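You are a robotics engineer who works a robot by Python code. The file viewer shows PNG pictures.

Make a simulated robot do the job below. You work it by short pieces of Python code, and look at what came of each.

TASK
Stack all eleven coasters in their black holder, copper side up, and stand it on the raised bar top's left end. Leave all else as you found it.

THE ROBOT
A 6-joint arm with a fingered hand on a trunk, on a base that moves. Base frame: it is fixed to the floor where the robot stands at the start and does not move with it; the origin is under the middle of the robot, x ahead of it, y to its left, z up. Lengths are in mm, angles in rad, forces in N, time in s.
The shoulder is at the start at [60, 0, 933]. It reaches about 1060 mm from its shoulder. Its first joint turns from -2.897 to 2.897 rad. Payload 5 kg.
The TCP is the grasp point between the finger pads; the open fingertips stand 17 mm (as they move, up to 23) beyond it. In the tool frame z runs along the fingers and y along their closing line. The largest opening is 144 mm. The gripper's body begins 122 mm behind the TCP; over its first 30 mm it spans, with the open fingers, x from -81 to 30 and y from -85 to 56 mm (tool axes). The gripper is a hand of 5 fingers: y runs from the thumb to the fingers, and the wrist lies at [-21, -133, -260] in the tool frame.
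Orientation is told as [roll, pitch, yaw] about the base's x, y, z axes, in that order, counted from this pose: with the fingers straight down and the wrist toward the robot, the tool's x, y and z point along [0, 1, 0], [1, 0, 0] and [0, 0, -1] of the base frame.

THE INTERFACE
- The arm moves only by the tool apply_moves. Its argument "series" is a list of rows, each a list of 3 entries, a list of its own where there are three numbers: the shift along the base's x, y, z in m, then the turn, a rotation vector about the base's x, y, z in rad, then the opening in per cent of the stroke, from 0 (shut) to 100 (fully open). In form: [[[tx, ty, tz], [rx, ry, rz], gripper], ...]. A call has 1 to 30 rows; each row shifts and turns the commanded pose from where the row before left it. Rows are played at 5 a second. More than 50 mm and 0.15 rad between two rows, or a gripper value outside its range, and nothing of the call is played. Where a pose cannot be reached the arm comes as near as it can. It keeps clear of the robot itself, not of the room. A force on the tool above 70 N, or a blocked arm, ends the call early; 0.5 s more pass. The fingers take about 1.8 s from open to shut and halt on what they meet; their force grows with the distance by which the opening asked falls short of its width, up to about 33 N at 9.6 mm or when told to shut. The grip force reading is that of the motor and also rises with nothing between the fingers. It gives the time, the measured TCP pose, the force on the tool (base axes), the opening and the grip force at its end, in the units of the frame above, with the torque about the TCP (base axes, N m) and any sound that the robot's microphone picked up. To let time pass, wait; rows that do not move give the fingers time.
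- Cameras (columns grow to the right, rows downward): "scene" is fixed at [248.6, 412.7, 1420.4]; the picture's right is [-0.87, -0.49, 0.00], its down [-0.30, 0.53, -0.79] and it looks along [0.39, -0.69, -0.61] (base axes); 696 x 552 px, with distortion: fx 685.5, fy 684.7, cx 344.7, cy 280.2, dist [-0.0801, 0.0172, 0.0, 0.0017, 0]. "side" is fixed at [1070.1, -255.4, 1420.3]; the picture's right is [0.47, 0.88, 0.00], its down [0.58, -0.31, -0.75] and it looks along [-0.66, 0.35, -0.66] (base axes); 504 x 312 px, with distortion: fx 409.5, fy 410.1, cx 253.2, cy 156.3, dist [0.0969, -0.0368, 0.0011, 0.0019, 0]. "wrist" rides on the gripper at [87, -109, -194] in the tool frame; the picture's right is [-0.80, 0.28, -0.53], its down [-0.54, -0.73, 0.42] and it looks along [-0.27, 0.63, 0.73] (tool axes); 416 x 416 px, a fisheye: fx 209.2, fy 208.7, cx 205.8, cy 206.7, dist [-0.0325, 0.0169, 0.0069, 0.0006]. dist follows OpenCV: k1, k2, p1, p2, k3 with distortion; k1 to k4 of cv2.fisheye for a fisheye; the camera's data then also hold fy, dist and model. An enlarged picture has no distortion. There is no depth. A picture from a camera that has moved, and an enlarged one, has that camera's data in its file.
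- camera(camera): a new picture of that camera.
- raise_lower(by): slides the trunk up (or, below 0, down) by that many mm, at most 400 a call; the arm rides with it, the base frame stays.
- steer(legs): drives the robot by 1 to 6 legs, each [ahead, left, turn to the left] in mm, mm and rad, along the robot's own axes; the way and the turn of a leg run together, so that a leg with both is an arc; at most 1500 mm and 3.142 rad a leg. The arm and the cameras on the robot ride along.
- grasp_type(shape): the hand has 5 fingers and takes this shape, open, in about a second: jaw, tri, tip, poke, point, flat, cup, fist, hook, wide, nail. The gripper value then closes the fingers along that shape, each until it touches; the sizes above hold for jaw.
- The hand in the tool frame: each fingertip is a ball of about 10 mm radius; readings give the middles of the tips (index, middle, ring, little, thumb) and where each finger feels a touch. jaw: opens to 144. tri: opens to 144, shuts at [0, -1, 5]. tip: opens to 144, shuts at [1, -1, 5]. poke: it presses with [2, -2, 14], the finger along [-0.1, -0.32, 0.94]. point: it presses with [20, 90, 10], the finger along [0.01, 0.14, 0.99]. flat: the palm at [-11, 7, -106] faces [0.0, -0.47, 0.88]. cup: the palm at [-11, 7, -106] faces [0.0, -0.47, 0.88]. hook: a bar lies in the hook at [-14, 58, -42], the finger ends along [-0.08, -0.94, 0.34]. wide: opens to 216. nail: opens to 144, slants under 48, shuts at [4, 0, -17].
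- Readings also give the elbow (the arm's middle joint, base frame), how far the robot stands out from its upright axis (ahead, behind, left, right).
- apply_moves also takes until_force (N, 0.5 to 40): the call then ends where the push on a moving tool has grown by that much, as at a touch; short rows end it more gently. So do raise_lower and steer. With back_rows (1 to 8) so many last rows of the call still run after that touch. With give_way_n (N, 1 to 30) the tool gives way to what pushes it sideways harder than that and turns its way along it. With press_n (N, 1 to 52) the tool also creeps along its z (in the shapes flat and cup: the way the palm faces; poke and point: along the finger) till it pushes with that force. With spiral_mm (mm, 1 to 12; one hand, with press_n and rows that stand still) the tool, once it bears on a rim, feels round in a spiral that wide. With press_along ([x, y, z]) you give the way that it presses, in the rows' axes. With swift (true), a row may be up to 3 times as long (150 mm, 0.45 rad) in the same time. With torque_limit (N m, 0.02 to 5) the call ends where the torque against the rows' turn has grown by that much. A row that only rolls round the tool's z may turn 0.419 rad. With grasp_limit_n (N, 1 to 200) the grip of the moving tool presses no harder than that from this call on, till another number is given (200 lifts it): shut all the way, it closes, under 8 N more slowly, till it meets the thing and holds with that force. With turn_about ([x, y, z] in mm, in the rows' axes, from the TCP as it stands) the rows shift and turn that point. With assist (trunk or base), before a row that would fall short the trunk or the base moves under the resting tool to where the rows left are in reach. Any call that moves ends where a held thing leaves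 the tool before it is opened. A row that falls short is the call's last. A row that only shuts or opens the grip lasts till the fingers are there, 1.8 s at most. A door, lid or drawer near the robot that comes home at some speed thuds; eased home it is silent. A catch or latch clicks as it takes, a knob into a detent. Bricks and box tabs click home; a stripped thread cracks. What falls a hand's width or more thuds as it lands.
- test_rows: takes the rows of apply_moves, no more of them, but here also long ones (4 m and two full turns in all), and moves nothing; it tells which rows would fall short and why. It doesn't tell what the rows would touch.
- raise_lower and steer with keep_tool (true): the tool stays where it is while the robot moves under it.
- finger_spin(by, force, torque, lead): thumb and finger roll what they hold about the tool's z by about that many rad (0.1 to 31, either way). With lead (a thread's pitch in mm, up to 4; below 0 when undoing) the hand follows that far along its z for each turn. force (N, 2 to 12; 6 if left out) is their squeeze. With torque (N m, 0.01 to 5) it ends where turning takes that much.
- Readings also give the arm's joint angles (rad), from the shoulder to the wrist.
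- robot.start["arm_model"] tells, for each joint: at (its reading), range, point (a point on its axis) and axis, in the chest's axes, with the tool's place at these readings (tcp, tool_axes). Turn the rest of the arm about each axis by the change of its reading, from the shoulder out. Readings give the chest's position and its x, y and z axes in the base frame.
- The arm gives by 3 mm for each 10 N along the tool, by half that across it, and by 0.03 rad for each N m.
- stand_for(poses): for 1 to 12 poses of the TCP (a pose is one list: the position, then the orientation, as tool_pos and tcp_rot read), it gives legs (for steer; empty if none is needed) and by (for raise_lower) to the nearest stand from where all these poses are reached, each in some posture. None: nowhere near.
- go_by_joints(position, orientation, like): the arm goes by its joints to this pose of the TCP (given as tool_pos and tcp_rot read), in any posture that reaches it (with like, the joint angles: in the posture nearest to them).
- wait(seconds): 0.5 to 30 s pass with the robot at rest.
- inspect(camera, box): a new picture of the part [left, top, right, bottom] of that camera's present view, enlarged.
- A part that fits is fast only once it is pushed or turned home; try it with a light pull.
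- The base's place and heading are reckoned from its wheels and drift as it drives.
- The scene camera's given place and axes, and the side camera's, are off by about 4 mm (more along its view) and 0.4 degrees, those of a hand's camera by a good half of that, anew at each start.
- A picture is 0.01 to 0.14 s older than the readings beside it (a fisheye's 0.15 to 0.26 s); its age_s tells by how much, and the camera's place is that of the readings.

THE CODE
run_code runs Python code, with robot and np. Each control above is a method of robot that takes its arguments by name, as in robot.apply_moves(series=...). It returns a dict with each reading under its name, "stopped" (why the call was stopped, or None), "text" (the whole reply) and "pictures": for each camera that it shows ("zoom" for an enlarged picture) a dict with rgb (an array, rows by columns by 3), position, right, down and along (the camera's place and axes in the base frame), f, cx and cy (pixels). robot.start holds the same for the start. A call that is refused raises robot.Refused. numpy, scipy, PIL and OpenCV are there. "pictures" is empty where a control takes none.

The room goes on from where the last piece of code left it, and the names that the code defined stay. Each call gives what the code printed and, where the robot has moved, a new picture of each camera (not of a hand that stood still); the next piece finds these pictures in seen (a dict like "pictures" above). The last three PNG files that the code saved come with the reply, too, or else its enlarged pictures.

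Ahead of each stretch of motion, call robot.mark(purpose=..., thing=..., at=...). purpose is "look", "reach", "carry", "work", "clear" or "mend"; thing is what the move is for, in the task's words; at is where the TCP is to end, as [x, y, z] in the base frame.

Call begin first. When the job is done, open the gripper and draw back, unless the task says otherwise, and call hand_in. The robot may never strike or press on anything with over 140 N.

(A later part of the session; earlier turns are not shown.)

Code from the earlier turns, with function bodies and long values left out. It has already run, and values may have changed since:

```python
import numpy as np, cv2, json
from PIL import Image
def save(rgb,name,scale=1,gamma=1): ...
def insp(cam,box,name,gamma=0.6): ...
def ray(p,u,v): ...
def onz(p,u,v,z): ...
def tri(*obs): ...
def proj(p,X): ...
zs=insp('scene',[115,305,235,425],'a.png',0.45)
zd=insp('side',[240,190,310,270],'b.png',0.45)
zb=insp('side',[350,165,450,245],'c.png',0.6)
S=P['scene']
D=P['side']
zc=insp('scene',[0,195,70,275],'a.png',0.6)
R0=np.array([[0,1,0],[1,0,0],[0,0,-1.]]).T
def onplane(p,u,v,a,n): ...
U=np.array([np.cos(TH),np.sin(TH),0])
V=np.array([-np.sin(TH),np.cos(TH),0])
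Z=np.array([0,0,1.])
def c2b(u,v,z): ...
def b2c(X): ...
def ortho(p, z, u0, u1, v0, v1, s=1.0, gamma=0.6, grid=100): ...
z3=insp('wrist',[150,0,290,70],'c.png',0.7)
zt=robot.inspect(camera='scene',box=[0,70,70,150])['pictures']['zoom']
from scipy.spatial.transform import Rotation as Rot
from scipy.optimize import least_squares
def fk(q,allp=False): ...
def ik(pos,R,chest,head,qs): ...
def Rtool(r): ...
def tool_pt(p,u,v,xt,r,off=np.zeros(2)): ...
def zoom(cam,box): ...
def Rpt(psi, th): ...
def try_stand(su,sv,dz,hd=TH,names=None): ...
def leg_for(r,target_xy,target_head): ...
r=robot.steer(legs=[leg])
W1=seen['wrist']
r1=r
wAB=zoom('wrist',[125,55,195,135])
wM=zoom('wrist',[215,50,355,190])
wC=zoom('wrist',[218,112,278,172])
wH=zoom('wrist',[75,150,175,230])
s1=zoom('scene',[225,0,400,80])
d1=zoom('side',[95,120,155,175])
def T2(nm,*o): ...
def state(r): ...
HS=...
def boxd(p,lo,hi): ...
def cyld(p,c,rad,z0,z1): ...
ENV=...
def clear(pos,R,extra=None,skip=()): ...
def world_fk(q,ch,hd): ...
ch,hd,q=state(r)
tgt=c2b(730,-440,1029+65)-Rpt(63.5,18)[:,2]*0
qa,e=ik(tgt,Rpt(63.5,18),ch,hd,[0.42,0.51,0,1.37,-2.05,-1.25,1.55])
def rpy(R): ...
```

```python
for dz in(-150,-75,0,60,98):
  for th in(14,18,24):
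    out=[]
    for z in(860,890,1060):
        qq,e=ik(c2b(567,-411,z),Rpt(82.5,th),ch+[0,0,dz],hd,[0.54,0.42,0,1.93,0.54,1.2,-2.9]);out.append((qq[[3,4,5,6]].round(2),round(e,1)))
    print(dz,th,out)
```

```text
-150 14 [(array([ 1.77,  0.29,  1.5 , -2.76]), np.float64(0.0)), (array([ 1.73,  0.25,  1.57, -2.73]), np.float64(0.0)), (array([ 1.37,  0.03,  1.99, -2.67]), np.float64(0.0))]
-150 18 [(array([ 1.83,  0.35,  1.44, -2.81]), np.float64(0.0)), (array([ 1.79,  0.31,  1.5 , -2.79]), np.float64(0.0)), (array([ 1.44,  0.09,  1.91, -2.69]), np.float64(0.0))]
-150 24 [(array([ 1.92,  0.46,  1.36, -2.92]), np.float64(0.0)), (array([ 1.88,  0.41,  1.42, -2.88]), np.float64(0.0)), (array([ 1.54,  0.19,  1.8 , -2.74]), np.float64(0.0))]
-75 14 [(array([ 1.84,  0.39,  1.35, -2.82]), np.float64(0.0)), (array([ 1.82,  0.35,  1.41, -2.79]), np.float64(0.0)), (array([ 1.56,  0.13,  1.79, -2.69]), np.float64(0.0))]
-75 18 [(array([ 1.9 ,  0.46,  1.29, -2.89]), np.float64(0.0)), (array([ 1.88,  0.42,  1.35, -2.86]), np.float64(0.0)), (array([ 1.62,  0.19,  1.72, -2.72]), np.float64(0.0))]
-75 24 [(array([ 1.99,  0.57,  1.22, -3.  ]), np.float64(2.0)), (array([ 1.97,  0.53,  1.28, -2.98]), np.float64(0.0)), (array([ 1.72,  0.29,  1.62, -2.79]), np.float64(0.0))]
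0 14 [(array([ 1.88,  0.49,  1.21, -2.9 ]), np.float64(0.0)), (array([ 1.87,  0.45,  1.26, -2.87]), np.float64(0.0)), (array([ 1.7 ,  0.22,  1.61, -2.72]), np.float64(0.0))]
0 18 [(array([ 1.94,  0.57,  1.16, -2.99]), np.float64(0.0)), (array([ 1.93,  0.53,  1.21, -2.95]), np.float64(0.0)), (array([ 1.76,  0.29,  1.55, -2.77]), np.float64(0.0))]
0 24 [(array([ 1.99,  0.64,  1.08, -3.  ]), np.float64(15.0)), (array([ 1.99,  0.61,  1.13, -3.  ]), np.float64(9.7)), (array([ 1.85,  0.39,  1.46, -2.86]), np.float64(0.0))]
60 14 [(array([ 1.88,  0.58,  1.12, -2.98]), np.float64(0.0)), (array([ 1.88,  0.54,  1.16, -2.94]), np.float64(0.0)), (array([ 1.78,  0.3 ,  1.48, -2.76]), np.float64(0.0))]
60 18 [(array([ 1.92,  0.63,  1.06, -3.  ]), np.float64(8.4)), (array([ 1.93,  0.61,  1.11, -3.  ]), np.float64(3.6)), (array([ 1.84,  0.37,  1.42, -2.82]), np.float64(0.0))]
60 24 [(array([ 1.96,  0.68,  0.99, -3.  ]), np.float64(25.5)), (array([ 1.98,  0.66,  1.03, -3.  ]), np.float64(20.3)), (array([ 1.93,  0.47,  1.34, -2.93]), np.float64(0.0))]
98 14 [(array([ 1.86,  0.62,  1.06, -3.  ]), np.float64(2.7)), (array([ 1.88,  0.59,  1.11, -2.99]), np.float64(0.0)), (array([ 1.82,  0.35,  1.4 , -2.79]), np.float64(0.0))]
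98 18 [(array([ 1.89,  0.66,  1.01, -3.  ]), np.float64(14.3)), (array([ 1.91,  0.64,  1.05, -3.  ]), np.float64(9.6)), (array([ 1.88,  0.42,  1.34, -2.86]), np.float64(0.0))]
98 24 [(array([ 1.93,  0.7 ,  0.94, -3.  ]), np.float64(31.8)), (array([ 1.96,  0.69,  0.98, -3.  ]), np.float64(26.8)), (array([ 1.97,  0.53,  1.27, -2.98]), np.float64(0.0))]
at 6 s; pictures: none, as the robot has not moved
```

```python
from scipy.interpolate import PchipInterpolator, CubicSpline
from scipy.spatial.transform import RotationSpline, Slerp
ENV['bar']=('b',(633,-2000,995),(1010,440,1019))
G=[100.]
def pose(r): return np.array(r['tool_pos'],float),Rtool(r)
def plan(r,wps,vmax=42,wmax=0.125,g0=None,nmin=2):
    """wps: list of (pos,R,grip%). smooth path -> list of absolute poses"""
    p0,Ra=pose(r);g0=G[0] if g0 is None else g0
    Ps=[p0]+[np.array(w[0],float) for w in wps];Rs=[Ra]+[w[1] for w in wps];Gs=[g0]+[w[2] for w in wps]
    s=[0]
    for i in range(1,len(Ps)):
        s.append(s[-1]+max(np.linalg.norm(Ps[i]-Ps[i-1])/vmax,Rot.from_matrix(Rs[i]@Rs[i-1].T).magnitude()/wmax,0.05))
    s=np.array(s);Pc=b2c(np.array(Ps))
    fp=PchipInterpolator(s,Pc) if len(s)>2 else (lambda t:np.stack([np.interp(t,s,Pc[:,k]) for k in range(3)],-1))
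    qq=Rot.from_matrix(np.array(Rs)).as_quat()
    for i in range(1,len(qq)):
        if qq[i]@qq[i-1]<0: qq[i]*=-1
    fq=PchipInterpolator(s,qq) if len(s)>2 else None
    t=np.linspace(0,s[-1],600);pp=fp(t);rr=Rot.from_quat(fq(t)) if fq else Slerp(s,Rot.from_matrix(np.array(Rs)))(t)
    c=np.r_[0,np.cumsum(np.maximum(np.linalg.norm(np.diff(pp,axis=0),axis=1)/vmax,(rr[1:]*rr[:-1].inv()).magnitude()/wmax)+1e-9)]
    L=c[-1];n=max(nmin,int(np.ceil(L+1.3)))
    w=np.ones(n)
    if n>=4: w[0]=0.55;w[-1]=0.35;w[-2]=0.8
    elif n==3: w[:]=[0.8,1,0.5]
    cs=np.cumsum(w)/w.sum()*L;ts=np.interp(cs,c,t)
    out=[]
    for tt in ts:
        R=(Rot.from_quat(fq(tt)) if fq else Slerp(s,Rot.from_matrix(np.array(Rs)))(min(tt,s[-1]))).as_matrix()
        out.append((c2b(*fp(tt)),R,float(np.interp(tt,s,Gs))))
    return out
def rows_of(r,path):
    p,R=pose(r);rows=[]
    for P_,R_,g in path:
        rows.append([((P_-p)/1000).tolist(),Rot.from_matrix(R_@R.T).as_rotvec().tolist(),float(g)]);p,R=P_,R_
    return rows
def check(r,path,skip=(),every=1,q=None):
    ch,hd,q_=state(r);q=q_ if q is None else q
    for i,(P_,R_,g) in enumerate(path):
        q,e=ik(P_,R_,ch,hd,q);_,_,arm=world_fk(q,ch,hd)
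        if i%every==0 or i==len(path)-1 or e>1: print(i,b2c(P_).round(0),q[[0,1,3,4,5,6]].round(2),round(e,1),clear(P_,R_,arm,skip))
    return q
def brief(r):
    R=Rtool(r);tp=np.array(r['tool_pos'])+np.array(r['fingertips'])@R.T
    print('t',r['clock'],'stop',r['stopped'],'tcp',b2c(r['tool_pos']).round(1),'F',b2c(r['contact_force']).round(1),'w',r['width'],'grip',r['finger_force'],'q',r['joint angles'])
    print(' tips(tool)',r['fingertips'][0],r['fingertips'][4],'index',b2c(tp[0]).round(1),'thumb',b2c(tp[4]).round(1))
    for l in r['text'].split('\n'):
        if not any(l.startswith(k) for k in('clock','tool_pos','tcp_rot','contact_force','ft_torque','width','finger_force','shape','fingertips','joint','elbow','trunk','robot x','stands','chest')): print(' >',l)
def run(path,**kw):
    global r
    rows=rows_of(r,path)
    k=int(np.ceil(len(rows)/30));m=int(np.ceil(len(rows)/k))
    for i in range(0,len(rows),m):
        r=robot.apply_moves(series=rows[i:i+m],**kw)
        if r['stopped']: break
    G[0]=path[-1][2];brief(r);return r
LEAN=16
RA=Rpt(63.5,LEAN);cA=c2b(730,-440,1019)
def tcp_for(tipmid,R,m=(0,-1,8)): return np.array(tipmid)-R@np.array(m,float)
pa=tcp_for(cA+[0,0,10+45],RA)
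path=plan(r,[(c2b(600,-480,1135),Rpt(42,11),82),(pa,RA,73)])
qq=check(r,path)
for z in(1060,960,900,865): print(z,clear(c2b(566,-413,z),Rpt(82.5,LEAN),skip=('holder',)))
print(robot.test_rows(series=rows_of(r,path))['text'])
```

```text
0 [ 402. -602. 1149.] [ 1.03 -0.13  1.87  0.24  1.34 -1.67] 0.0 [('b1', (148, 0)), ('b2', (192, 0)), ('bar', (197, 0))]
1 [ 435. -577. 1149.] [ 0.93 -0.12  1.86  0.25  1.33 -1.71] 0.0 [('b1', (146, 0)), ('bar', (172, 0)), ('b2', (212, 0))]
2 [ 469. -552. 1147.] [ 0.84 -0.09  1.84  0.26  1.31 -1.75] 0.0 [('bar', (150, 0)), ('b1', (151, 0)), ('mhead', (194, 15))]
3 [ 504. -530. 1145.] [ 0.76 -0.05  1.8   0.27  1.3  -1.79] 0.0 [('bar', (129, 0)), ('mhead', (160, 15)), ('b1', (164, 0))]
4 [ 539. -509. 1142.] [ 0.68  0.01  1.74  0.28  1.29 -1.84] 0.0 [('bar', (113, 0)), ('mhead', (135, 15)), ('b1', (154, 1))]
5 [ 576. -491. 1138.] [ 0.61  0.08  1.67  0.28  1.3  -1.89] 0.0 [('bar', (103, 0)), ('mhead', (121, 15)), ('b1', (146, 1))]
6 [ 614. -474. 1133.] [ 0.54  0.17  1.58  0.28  1.31 -1.96] 0.0 [('bar', (98, 0)), ('mhead', (119, 18)), ('bowl', (119, 0))]
7 [ 651. -460. 1121.] [ 0.5   0.27  1.48  0.28  1.33 -2.04] 0.0 [('bar', (85, 0)), ('bowl', (89, 0)), ('mhead', (107, 19))]
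8 [ 687. -449. 1104.] [ 0.46  0.37  1.39  0.29  1.35 -2.12] 0.0 [('bowl', (66, 0)), ('bar', (69, 0)), ('mhead', (96, 19))]
9 [ 716. -441. 1088.] [ 0.43  0.46  1.29  0.3   1.38 -2.19] 0.0 [('bar', (54, 0)), ('bowl', (55, 0)), ('mhead', (82, 32))]
10 [ 728. -438. 1082.] [ 0.42  0.51  1.25  0.3   1.39 -2.22] 0.0 [('bar', (47, 0)), ('bowl', (54, 0)), ('mhead', (70, 32))]
1060 [('bar', (57, 0)), ('bowl', (103, 0)), ('b1', (131, 1))]
960 [('bar', (17, 13)), ('cup', (78, 1)), ('bowl', (91, 13))]
900 [('bar', (15, 15)), ('cup', (26, 1)), ('towel', (77, 0))]
865 [('bar', (14, 15)), ('cup', (16, 1)), ('counter', (49, 0))]
every row is in reach
fingertips at the last pose, as now bent (base frame): [[834.0, 153.0, 1077.0], [841.0, 72.0, 1151.0], [860.0, 69.0, 1167.0], [873.0, 70.0, 1181.0], [861.0, -4.0, 1080.0]]
at 6 s; pictures: scene, wrist, side
```

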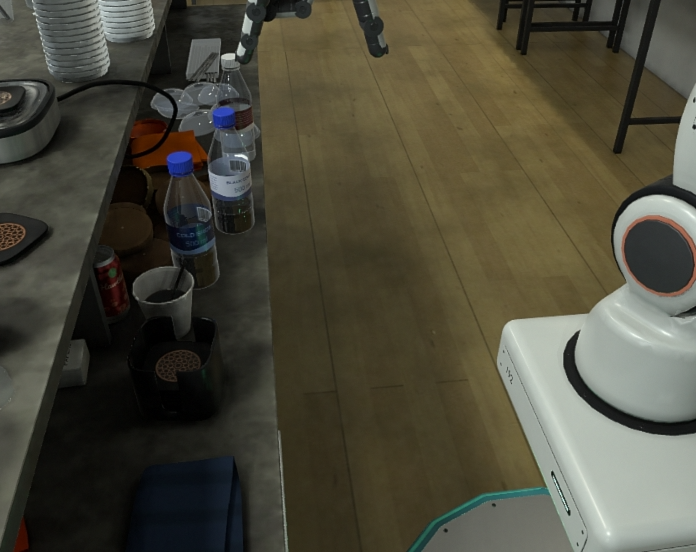

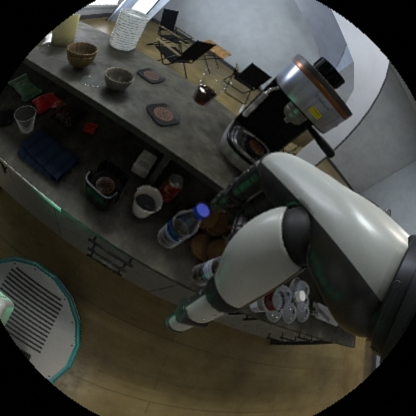

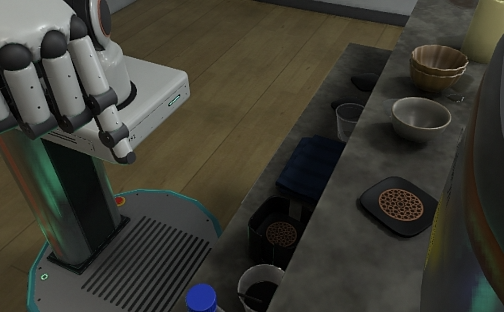

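```python
robot.mark(purpose='reach',thing='coaster on the bar top',at=(cA+[0,0,15]).tolist())
r=run(path)
rA=r
wz=zoom('wrist',[130,170,290,330]);dz_=zoom('side',[330,110,470,260]);sz=zoom('scene',[0,110,110,280])
save(wz['rgb'],'a.png',2,0.7);save(dz_['rgb'],'b.png',2,0.7);save(sz['rgb'],'c.png',1,0.7)
tp=np.array(r['tool_pos'])+np.array(r['fingertips'])[[0,4]]@Rtool(r).T
print(proj(wz,tp)*2,proj(dz_,tp)*2,proj(sz,tp))
```

```text
t 8.9 stop None tcp [ 726.9 -437.4 1082.6] F [ 0.   0.  -0.6] w 107.2 grip 0.0 q [0.424, 0.504, 0.0, 1.244, 0.291, 1.401, -2.22]
 tips(tool) [0.2, 62.4, 6.5] [-0.3, -64.2, 3.6] index [ 756.2 -382.2 1076.2] thumb [ 699.4 -495.4 1079.3]
[[419.52 197.41]
 [276.05 618.9 ]] [[735.26 189.26]
 [463.26 371.37]] [[-135.66  374.17]
 [ 158.44  170.51]]
at 9 s; pictures: scene, wrist, side, a.png, b.png, c.png
```

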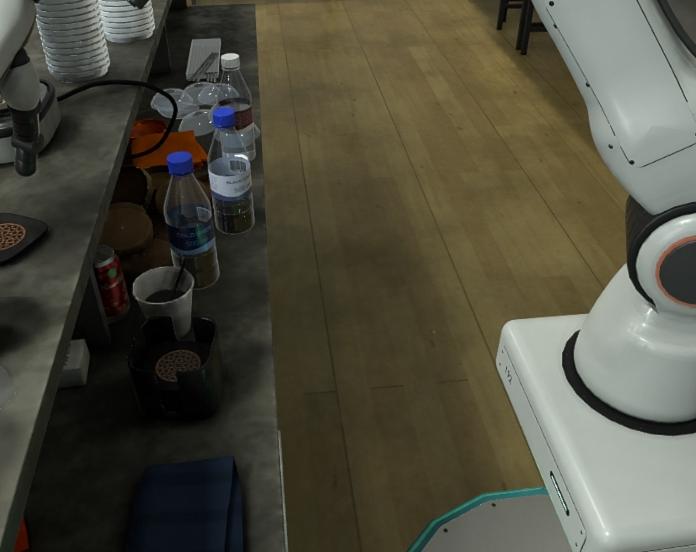

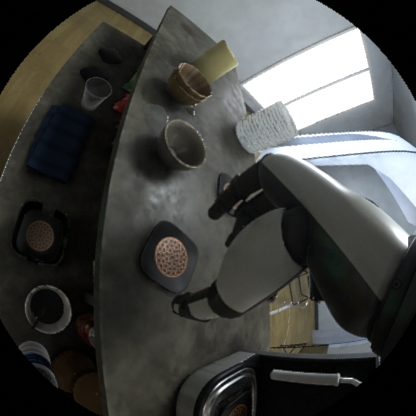

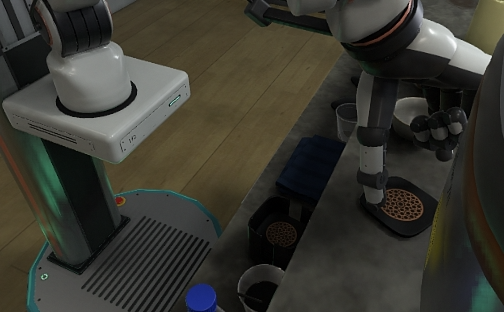

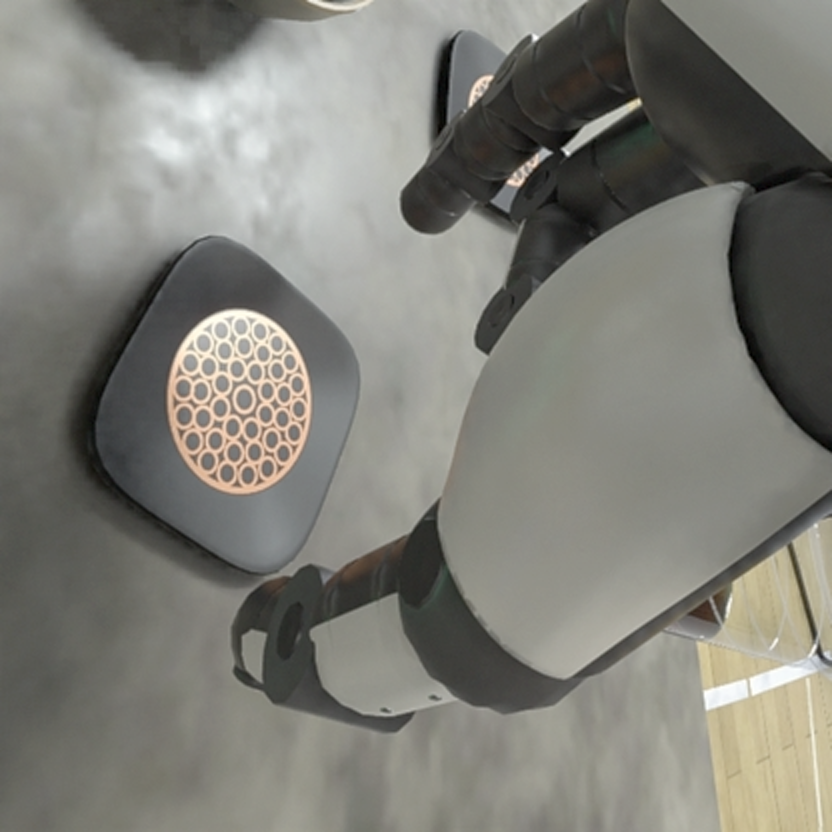

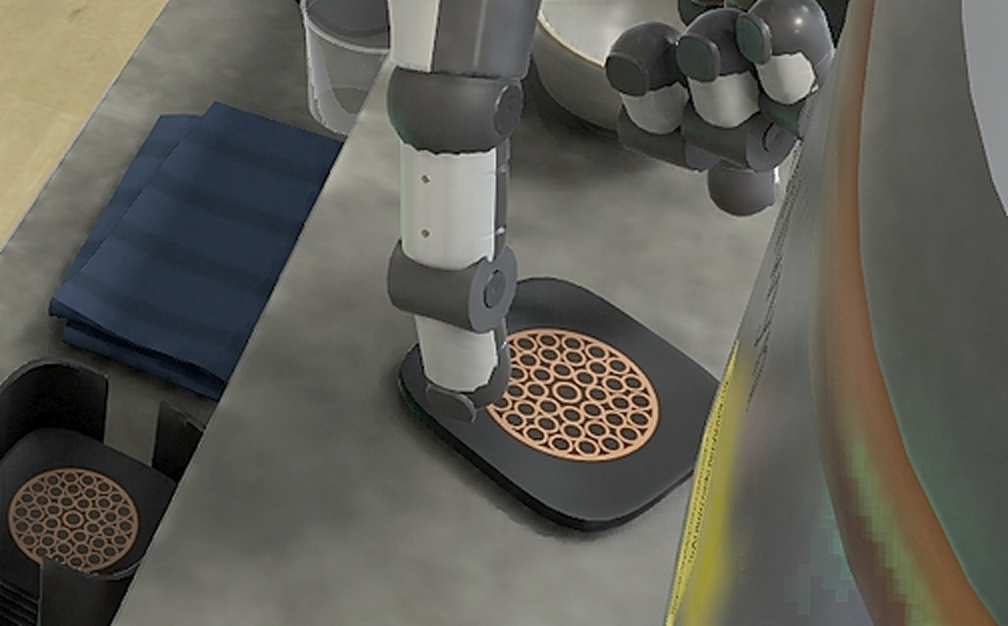

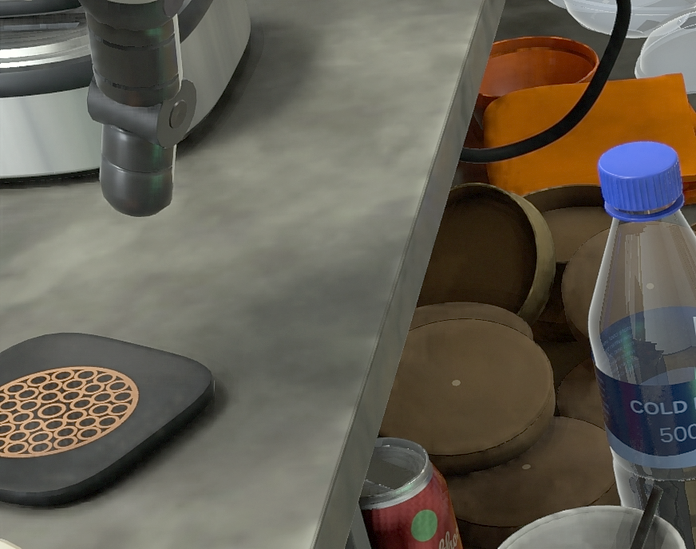

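```python
W2=seen['wrist']
w2H=zoom('wrist',[5,192,85,272]);w2i=zoom('wrist',[190,190,240,240]);w2t=zoom('wrist',[160,280,210,330]);w2A=zoom('wrist',[130,215,210,295]);w2C=zoom('wrist',[170,340,280,416]);w2DE=zoom('wrist',[65,30,135,115])
def tile(ims,name,gamma=0.6,scale=1.6):
    ims=[(255*(i['rgb']/255.)**gamma).astype(np.uint8) for i in ims]
    h=max(i.shape[0] for i in ims);im=np.hstack([np.pad(i,((0,h-i.shape[0]),(0,0),(0,0))) for i in ims])
    Image.fromarray(cv2.resize(im,None,fx=scale,fy=scale,interpolation=cv2.INTER_CUBIC)).save(name)
tile([w2H,wH],'a.png',0.45,2);tile([w2i,w2t],'b.png',0.6,1);tile([s1,d1],'c.png',0.6,1)
```

```text
at 9 s; pictures: a.png, b.png, c.png
```

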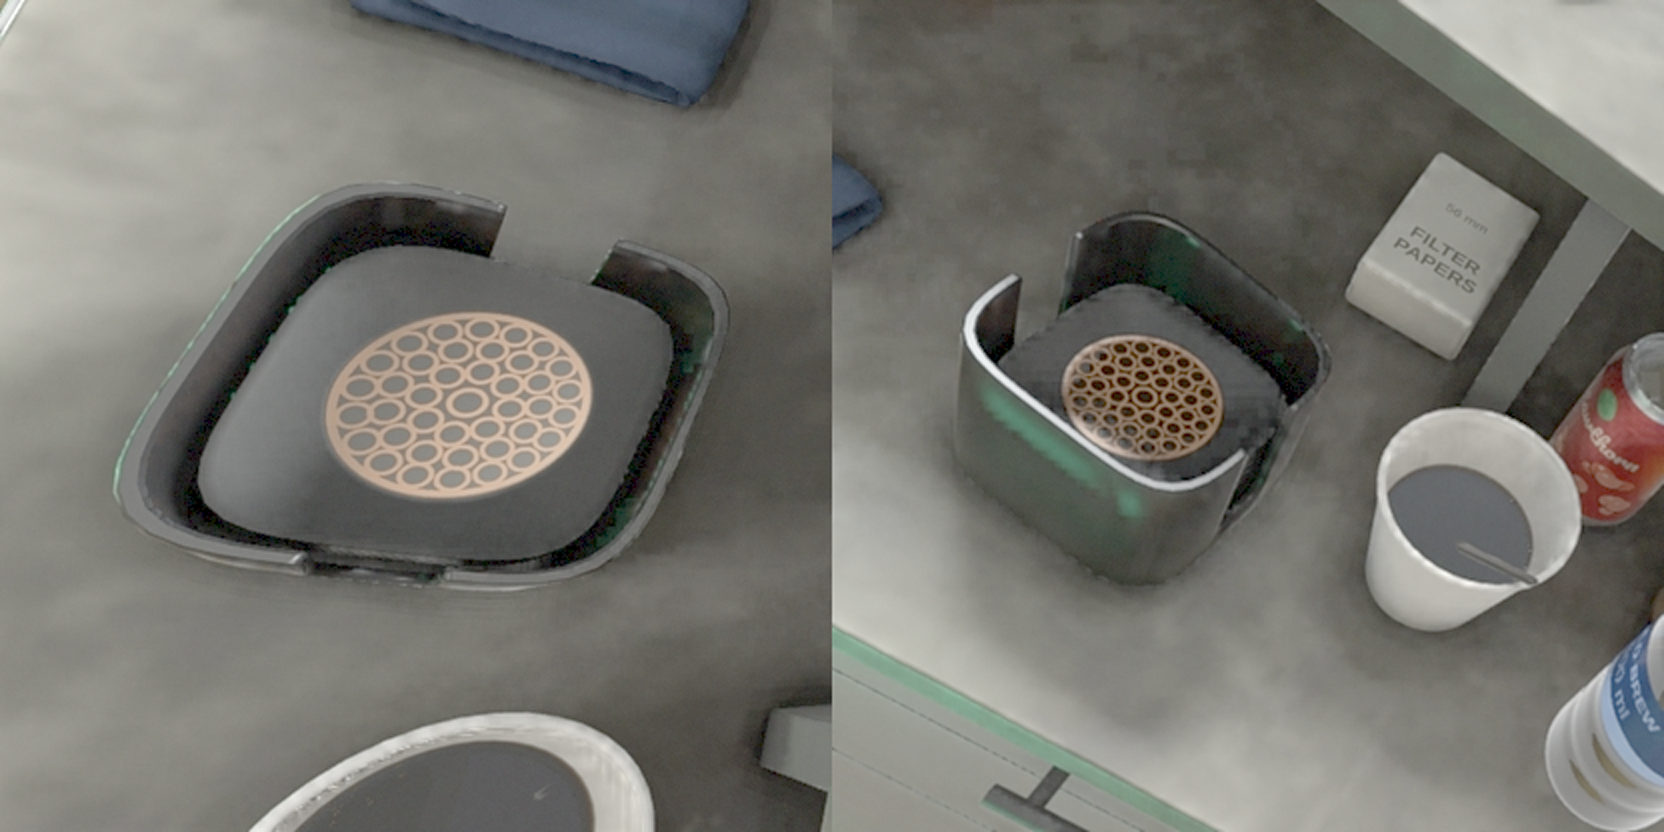

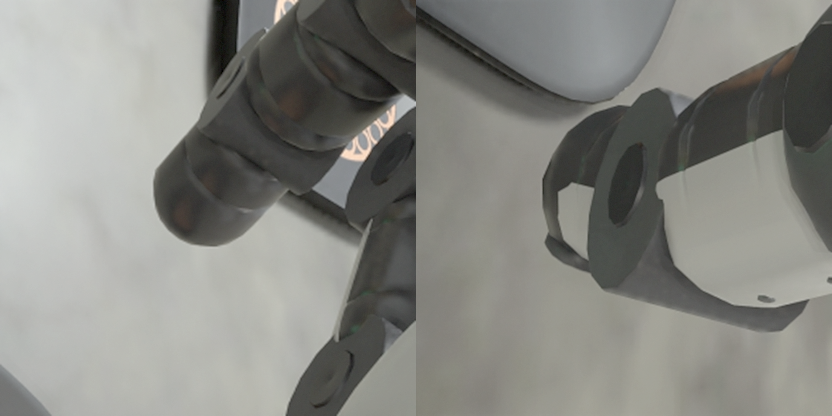

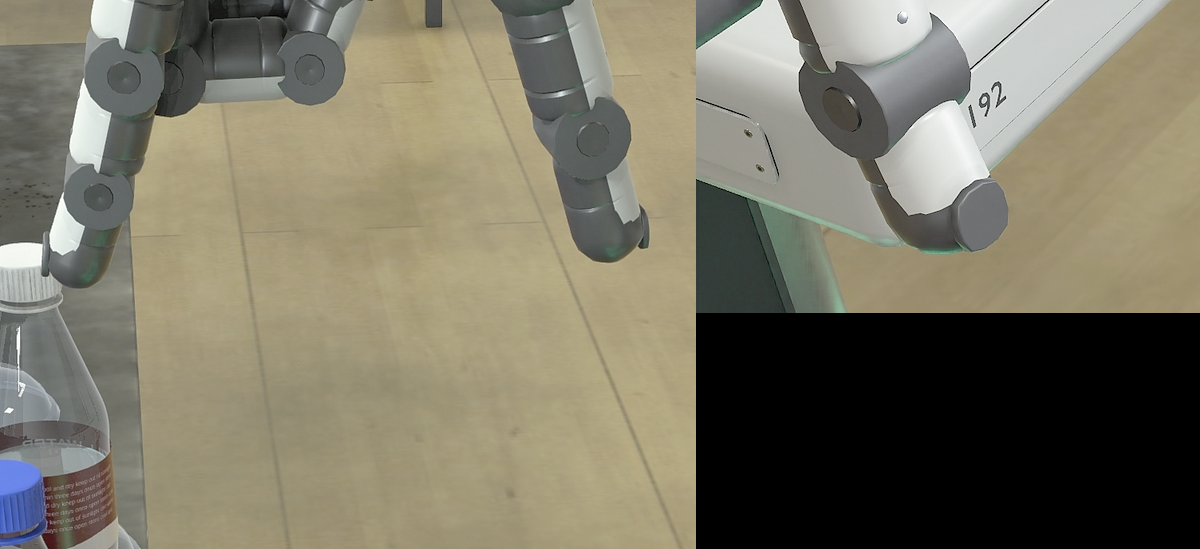

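```python
def tipsw(r): return np.array(r['tool_pos'])+np.array(r['fingertips'])[[0,4]]@Rtool(r).T
def camkind(p):
    if np.allclose(p['position'],S['position']): return 0
    if np.allclose(p['position'],D['position']): return 1
    return 2
def corr(p,c=None):
    c=CAL[camkind(p)] if c is None else c
    M=np.array([p['right'],p['down'],p['along']]).T
    u_,_,v_=np.linalg.svd(M);M=u_@v_
    M2=M@Rot.from_rotvec(c[3:]).as_matrix()
    q=dict(p);q['position']=np.array(p['position'])+M@c[:3];q['right'],q['down'],q['along']=M2.T
    return q
PTS=dict(A=[(wAB,251.5,328),(zb,256,153),(zc,97,287),(wz,122,199.7)],
 H=[(zs,365,274),(zd,276,172),(w2H,233.5,201.5),(wH,156,198.5)],
 s1=[(zs,357,303),(zd,309,38),(w2H,252,104),(wH,92,139)],s2=[(zs,255,300),(zd,358,62),(w2H,309,122),(wH,122.5,117)],
 s3=[(zs,429,53),(zd,198,178),(w2H,152,281),(wH,207,227)],s4=[(zs,335,50),(zd,247,208),(w2H,221,288)],C=[(wC,246.5,261),(zt,52,199)])
t1=tipsw(r1);tA=tipsw(rA)
KN=[(s1,79,258,t1[0]),(s1,607,230,t1[1]),(d1,245,192,t1[0]),(sz,137,181,tA[1]),(dz_,370.5,92,tA[0]),(dz_,232.5,183,tA[1]),(w2i,201,198,tA[0])]
def bundle(verbose=True):
    names=list(PTS);X0=np.array([tri(*PTS[k])[0] for k in names])
    sig=np.array([[4,4,5,.007,.007,.007]]*2+[[2.2,2.2,2.8,.004,.004,.004]])
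    def res(x,show=False):
        C=x[:18].reshape(3,6)*sig;X=x[18:].reshape(-1,3);out=[x[:18]]
        def one(p,u,v,P_,s,nm):
            o,d=ray(corr(p,C[camkind(p)]),u,v);e=(P_-o)-d*((P_-o)@d);out.append(e/s)
            if show: print(nm,camkind(p),b2c(e).round(1))
        for k,P_ in zip(names,X):
            for p,u,v in PTS[k]: one(p,u,v,P_,0.7 if camkind(p)==2 else 0.4,k)
        for p,u,v,P_ in KN: one(p,u,v,P_,0.7,'tip')
        return np.concatenate(out)
    s=least_squares(res,np.r_[np.zeros(18),X0.ravel()],loss='soft_l1',f_scale=2)
    if verbose: res(s.x,True)
    print(s.x[:18].reshape(3,6))
    return s.x[:18].reshape(3,6)*sig,dict(zip(names,s.x[18:].reshape(-1,3)))
CAL,XS=bundle()
for k,v in XS.items(): print(k,b2c(v).round(1))
```

```text
A 2 [ 0.2 -0.2  0.2]
A 1 [0.  0.1 0.1]
A 0 [-0.   0.1 -0.2]
A 2 [-0.1 -0.4 -0.1]
H 0 [-0.1  0.  -0. ]
H 1 [0.  0.1 0. ]
H 2 [0.2 0.1 0. ]
H 2 [ 0.1 -0.3 -0. ]
s1 0 [-0.2  0.1 -0.1]
s1 1 [-0.1 -0.1 -0. ]
s1 2 [ 0.2 -0.4 -0.1]
s1 2 [0.8 0.4 0.6]
s2 0 [ 0.3 -0.1  0.2]
s2 1 [0.2 0.1 0.1]
s2 2 [-0.3  0.1  0. ]
s2 2 [-1.3 -0.4 -1. ]
s3 0 [ 0.3  0.1 -0. ]
s3 1 [-0.4 -0.4 -0.1]
s3 2 [-0.2  0.3  0. ]
s3 2 [0.5 0.6 0.4]
s4 0 [-0.2  0.  -0.1]
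s4 1 [0.1 0.2 0.1]
s4 2 [ 0.5 -0.6 -0. ]
C 2 [-0.2  0.1 -0.5]
C 0 [ 0.1 -0.   0.1]
tip 0 [ 0.1  0.  -0.1]
tip 0 [ 0.2 -0.1  0.3]
tip 1 [ 0.3 -0.3 -0.6]
tip 0 [-0.6 -0.3  0.1]
tip 1 [ 0.2 -0.4 -0.5]
tip 1 [0.1 0.3 0.3]
tip 2 [-0.2  0.9  0.2]
[[ 1.    0.03  0.2   1.19  0.57 -1.  ]
 [ 0.36  1.16  0.01  0.49 -0.71 -1.19]
 [-0.55 -0.73  1.06  0.22 -0.84 -0.45]]
A [ 727.1 -439.1 1026.4]
H [ 563.1 -415.5  846. ]
s1 [ 556.4 -367.2  882.5]
s2 [ 581.5 -371.   882.9]
s3 [ 544.8 -460.2  882.6]
s4 [ 569.4 -464.3  882.4]
C [ 794.6 -698.4 1076. ]
at 9 s; pictures: none, as the robot has not moved
```

```python
from scipy.ndimage import map_coordinates, gaussian_filter
from scipy.optimize import minimize
def outline(a=43.3,n=4.5,N=120):
    t=np.linspace(0,2*np.pi,N,endpoint=False);c,s=np.cos(t),np.sin(t)
    rr=a/(np.abs(c)**n+np.abs(s)**n)**(1/n);p=np.stack([rr*c,rr*s],1)
    tg=np.roll(p,-1,0)-np.roll(p,1,0);nn=np.stack([tg[:,1],-tg[:,0]],1);nn/=np.linalg.norm(nn,axis=1,keepdims=True)
    return p,nn
def place2(p,u,v,psi,z):
    a=np.radians(psi);q=p@np.array([[np.cos(a),np.sin(a)],[-np.sin(a),np.cos(a)]])+[u,v]
    return q[:,:1]*U+q[:,1:]*V+z*Z
def fit_outline(p,u,v,psi,z,a=43.3,n=4.5,free=False,sig=1.0):
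    p=corr(p);g=gaussian_filter(np.log(p['rgb'].astype(float).mean(2)+8),sig)
    def score(x):
        o,nn=outline(*(x[3:5] if free else (a,n)))
        q1=proj(p,place2(o+0.5*nn,x[0],x[1],x[2],z));q2=proj(p,place2(o-0.5*nn,x[0],x[1],x[2],z))
        d=map_coordinates(g,q1[:,::-1].T,order=1,mode='nearest')-map_coordinates(g,q2[:,::-1].T,order=1,mode='nearest')
        return -np.sqrt(np.abs(d)+0.01).sum()
    best=None
    for dx in([0,0,0],[1.5,0,0],[-1.5,0,0],[0,1.5,0],[0,-1.5,0],[0,0,2],[0,0,-2]):
        x0=np.r_[np.array([u,v,psi])+dx,[a,n] if free else []]
        s=minimize(score,x0,method='Nelder-Mead',options=dict(initial_simplex=np.vstack([x0,x0+np.eye(len(x0))*0.7]),xatol=0.02,fatol=1e-3))
        if best is None or s.fun<best.fun: best=s
    return best.x
def show_ortho(p,u,v,psi,z,name,a=43.3,n=4.5,half=65,s=6,gamma=0.5,ret=False):
    im=ortho(corr(p),z,u-half,u+half,v-half,v+half,s,gamma,grid=20)
    o,_=outline(a,n,60);q=b2c(place2(np.vstack([o,[[0,0]]]),u,v,psi,z))
    for a_,b_,_ in q: cv2.circle(im,(int(round((v+half-b_)*s)),int(round((u+half-a_)*s))),2,(255,0,0),-1)
    if ret: return im
    Image.fromarray(im).save(name)
x=fit_outline(w2A,727.1,-439.1,63.5,1026,free=True);print(x)
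show_ortho(w2A,*x[:3],1026,'a.png',*x[3:])
show_ortho(w2H,563,-415.7,82.75,882.6,'b.png',45.7,x[4],gamma=0.45)
```

```text
[ 727.74 -439.87   63.99   42.21    4.04]
at 9 s; pictures: a.png, b.png
```

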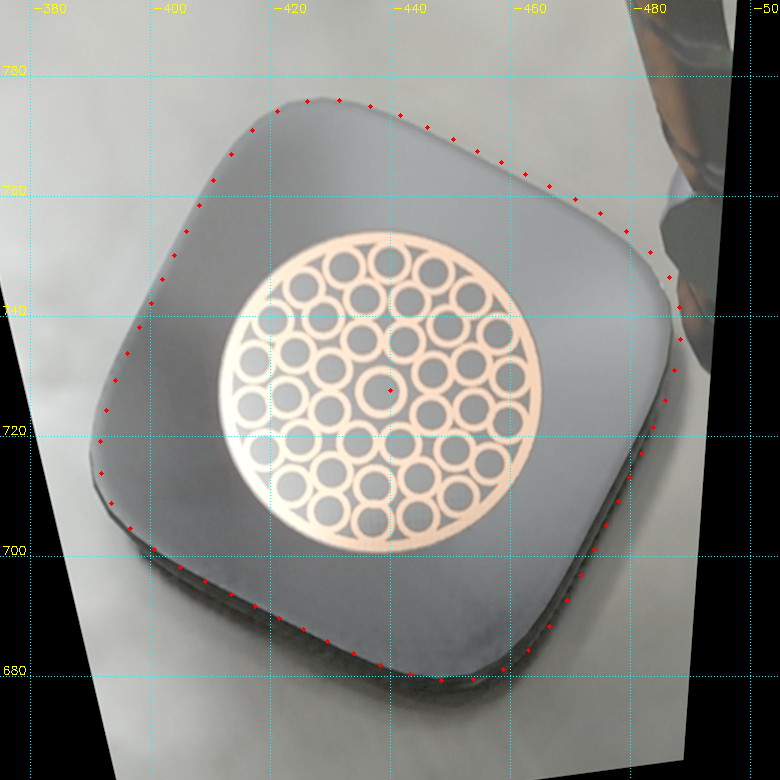

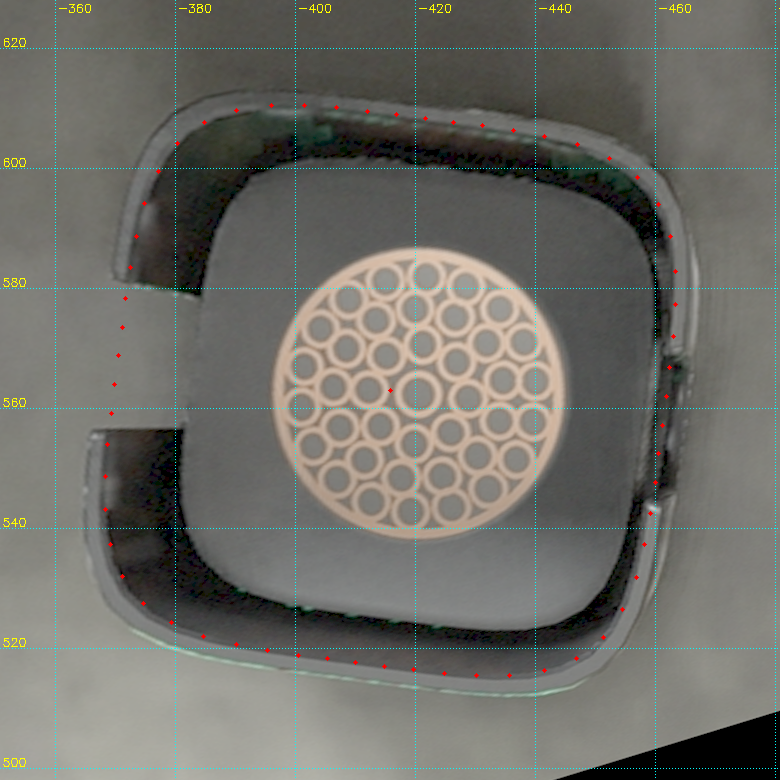

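```python
CA,CN=42.3,4.1
HOLD=dict(u=563.0,v=-415.7,psi=82.75,rim=882.6)
MID=np.array([0,-0.9,5.3]);ALPHA=np.radians(1.6)
def PP(u,v,z,psi,th,g):
    """pose for the middle between the two fingertip centres"""
    R=Rpt(psi,th)@Rot.from_euler('x',-ALPHA).as_matrix()
    return (c2b(u,v,z)-R@MID,R,g)
def touch(dist,force=2.,step=2.5,g=None,direction=(0,0,-1)):
    global r
    n=int(np.ceil(dist/step));g=G[0] if g is None else g
    r=robot.apply_moves(series=[[(np.array(direction)*dist/n/1000).tolist(),[0,0,0],g]]*n,until_force=force);G[0]=g;brief(r);return r
run(plan(r,[PP(727.3,-438.6,1036,64,LEAN,67)]))
touch(12,2.)
```

```text
t 10.0 stop None tcp [ 727.4 -436.1 1041.2] F [-0.8 -1.  -0.7] w 98.0 grip 0.0 q [0.436, 0.524, 0.0, 1.326, 0.38, 1.332, -2.302]
 tips(tool) [0.1, 57.1, 5.5] [-0.5, -58.2, 5.2] index [ 753.3 -385.  1037.5] thumb [ 704.1 -489.3 1034.7]
t 11.0 stop stopped in row 3: the force on the tool changed by as much as was asked; the commanded pose now lies on the row's line, as far along as the tool got tcp [ 727.7 -437.7 1039.5] F [-1.   0.8  0.5] w 98.1 grip 0.1 q [0.436, 0.527, 0.0, 1.325, 0.379, 1.33, -2.3]
 tips(tool) [-0.4, 59.1, 6.5] [-0.3, -58.9, 5.2] index [ 755.2 -385.2 1034.8] thumb [ 703.9 -491.4 1033.2]
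 > touch: [-, -, -, -, [6.2, -65.5, 17.4]]
 > stopped in row 3: the force on the tool changed by as much as was asked; the commanded pose now lies on the row's line, as far along as the tool got
at 11 s; pictures: scene, wrist, side
```

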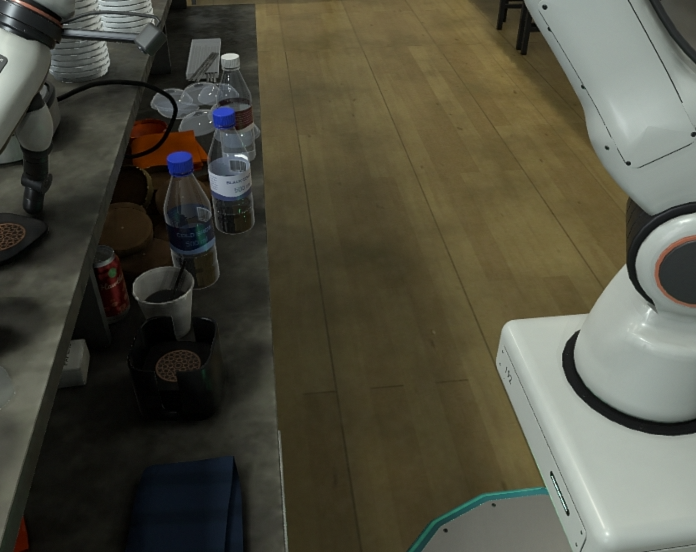

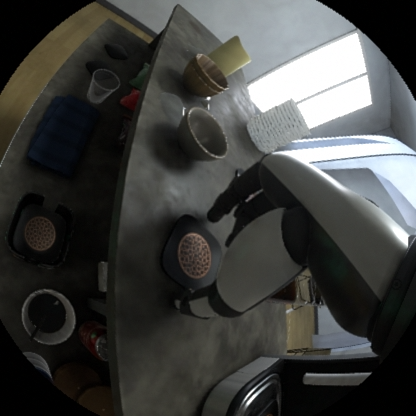

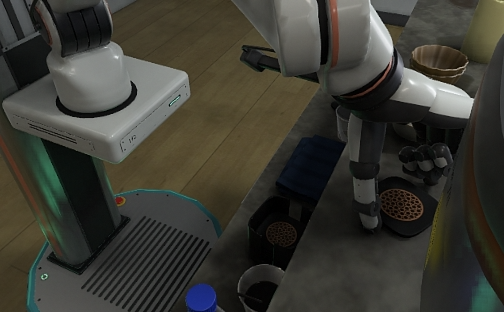

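```python
a=zoom('side',[345,190,400,245]);b=zoom('scene',[10,175,65,235]);c=zoom('wrist',[185,190,240,245]);d=zoom('wrist',[160,270,215,325])
save(a['rgb'],'a.png',2,0.55);save(b['rgb'],'b.png',1.3,0.55);tile([c,d],'c.png',0.55,1.6)
print(r['text'])
```

```text
clock: 11.0
tool_pos: [845.7, 76.6, 1039.5]
tcp_rot: [-0.28, -0.024, 1.757]
contact_force: [-1.3, 0.0, 0.5]
ft_torque: [0.0, 0.03, -0.01]
width: 98.1
finger_force: 0.1
shape: tip
fingertips: [[-0.4, 59.1, 6.5], [-12.5, -5.1, -66.6], [-34.2, -10.2, -79.3], [-52.0, -12.0, -88.4], [-0.3, -58.9, 5.2]]
touch: [-, -, -, -, [6.2, -65.5, 17.4]]
joint angles: [0.436, 0.527, 0.0, 1.325, 0.379, 1.33, -2.3]
elbow: [425.9, -151.8, 1367.7]
joints allow a turn about the tool's z of: [1.047, -0.698]
trunk travel left (down, up): [-492.0, 98.0]
robot x, y, heading: [167.8, -235.6, 0.636]
stands out: [794.0, 319.0, 319.0, 324.0]
chest position: [168.0, -228.5, 1082.8]
chest axes: [[0.8035, 0.5954, -0.0013], [-0.5954, 0.8035, 0.0002], [0.0012, 0.0006, 1.0]]
stopped in row 3: the force on the tool changed by as much as was asked; the commanded pose now lies on the row's line, as far along as the tool got
at 11 s; pictures: a.png, b.png, c.png
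```

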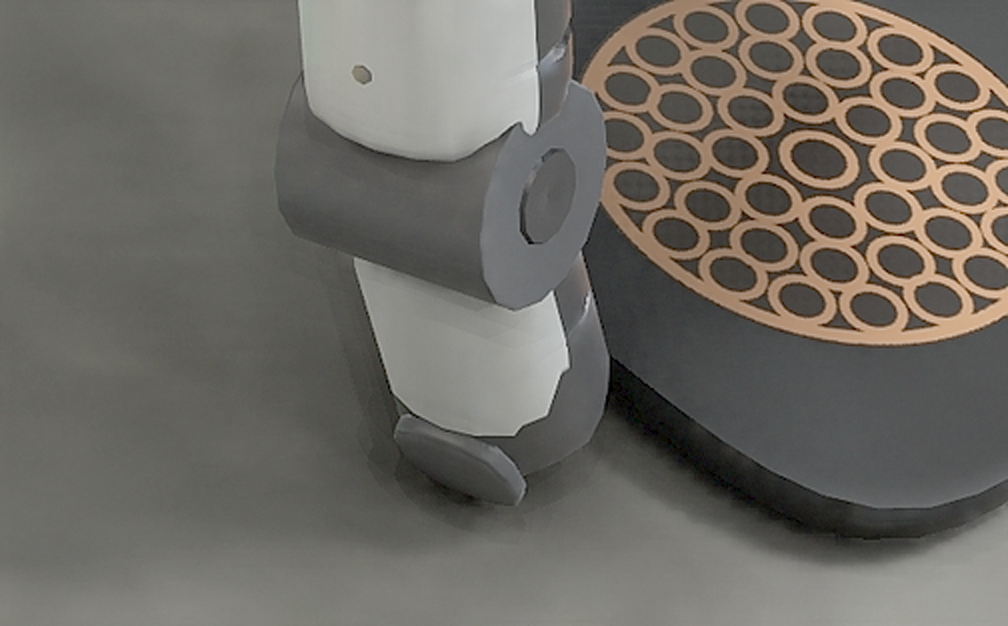

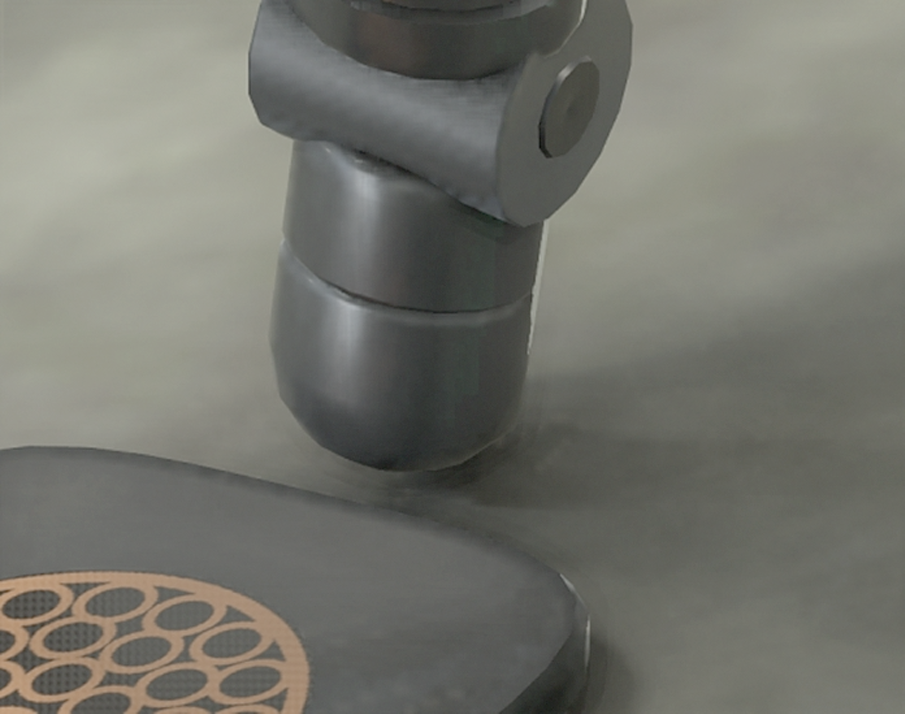

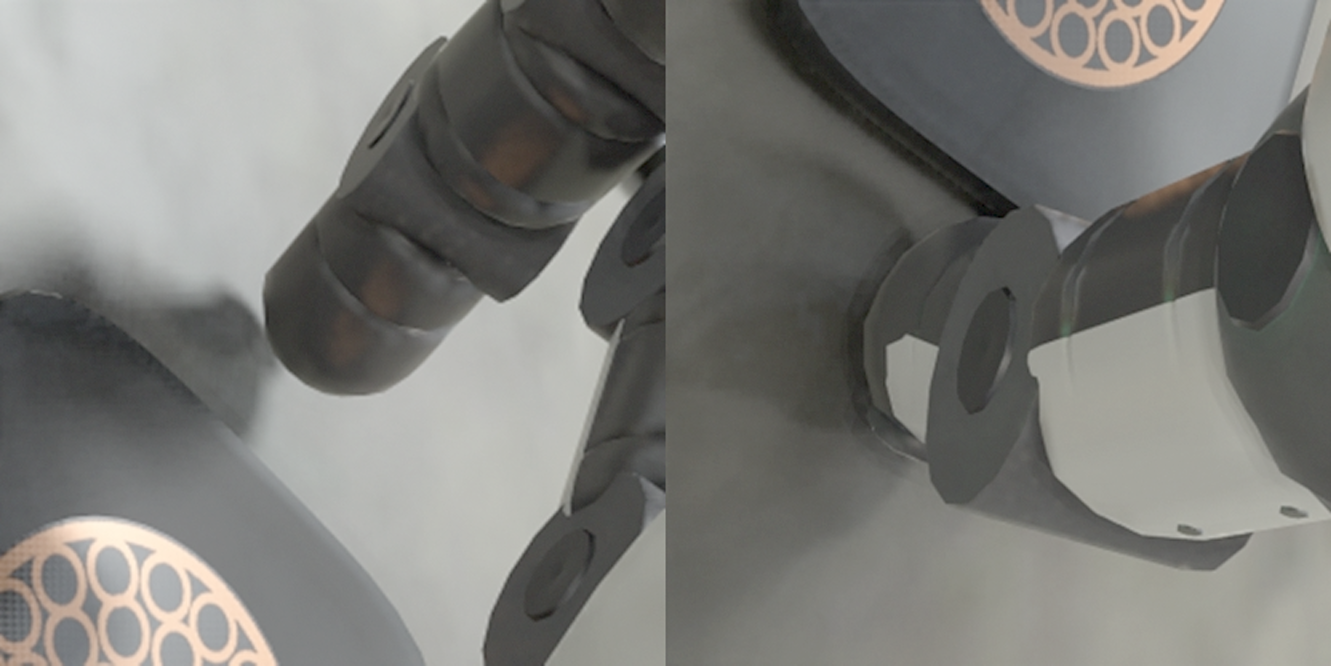

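```python
tp=tipsw(r)
for nm,p,P_,px,rad in(('thumb scene',b,tp[1],(400/1.3,345/1.3),127/1.3),('index wrist',c,tp[0],(345/1.6,315/1.6),80/1.6),('thumb side',a,tp[1],(498/2,385/2),110/2)):
    pc=corr(p);o,d1_=ray(pc,*px);_,d2_=ray(pc,px[0]+rad,px[1]);dist=np.linalg.norm(P_-o)
    print(nm,proj(pc,P_),px,'radius',np.arccos(d1_@d2_)*dist,'offset',b2c(o+d1_*dist-P_))
print(b2c(tri((corr(b),400/1.3,345/1.3),(corr(a),498/2,385/2))[0]))
for i in range(3):
    x=robot.camera(camera='side');print({k:x.get(k) for k in('fingertips','touch','tool_pos','contact_force','clock')})
```

```text
thumb scene [[298.28 269.57]] (307.6923076923077, 265.38461538461536) radius 10.897756291910415 offset [-1.04 -0.52  0.21]
index wrist [[229.16 192.38]] (215.625, 196.875) radius 8.7496932729097 offset [-1.34 -0.65 -2.01]
thumb side [[254.36 188.46]] (249.0, 192.5) radius 11.028603391678761 offset [-0.77 -0.88 -0.77]
[ 703.23 -492.75 1032.9 ]
{'fingertips': None, 'touch': None, 'tool_pos': None, 'contact_force': None, 'clock': None}
{'fingertips': None, 'touch': None, 'tool_pos': None, 'contact_force': None, 'clock': None}
{'fingertips': None, 'touch': None, 'tool_pos': None, 'contact_force': None, 'clock': None}
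at 11 s; pictures: none, as the robot has not moved
```

```python
p,R=pose(r);tp=tipsw(r)
ax=-np.cross(R[:,1],Z);ax/=np.linalg.norm(ax)   # positive turn lowers the index
print((Rot.from_rotvec(ax*0.03).apply(tp[0]-tp[1])-(tp[0]-tp[1])))
dR=Rot.from_rotvec(ax*0.033);sh=(tp[1]+dR.apply(p-tp[1]))-p
rows=[[(sh/1000).tolist(),dR.as_rotvec().tolist(),67],[[0,0,0],[0,0,0],67],[[0,0,0],[0,0,0],0],[[0,0,0],[0,0,0],0]]
r=robot.apply_moves(series=rows,press_n=3,press_along=[0,0,-1],grasp_limit_n=6);G[0]=0;brief(r)
a=zoom('side',[345,175,445,245]);b=zoom('scene',[0,185,65,265]);c=zoom('wrist',[150,195,260,315])
save(a['rgb'],'a.png',2,0.55);save(b['rgb'],'b.png',1.3,0.55);save(c['rgb'],'c.png',2,0.55)
```

```text
[ 0.   -0.   -3.54]
t 12.5 stop None tcp [ 729.1 -437.6 1038. ] F [ 0.8 -0.1  2.6] w 83.2 grip 0.1 q [0.422, 0.527, 0.0, 1.321, 0.353, 1.316, -2.276]
 tips(tool) [-1.1, 50.4, 5.1] [-0.4, -53.6, 4.5] index [ 753.  -393.2 1033.1] thumb [ 707.5 -486.7 1034.1]
 > mean force: [-0.25, 0.39, 3.59]
 > touch: [[3.3, 54.6, 17.7], -, -, -, [4.9, -57.8, 15.8]]
at 12 s; pictures: scene, wrist, side, a.png, b.png, c.png
```

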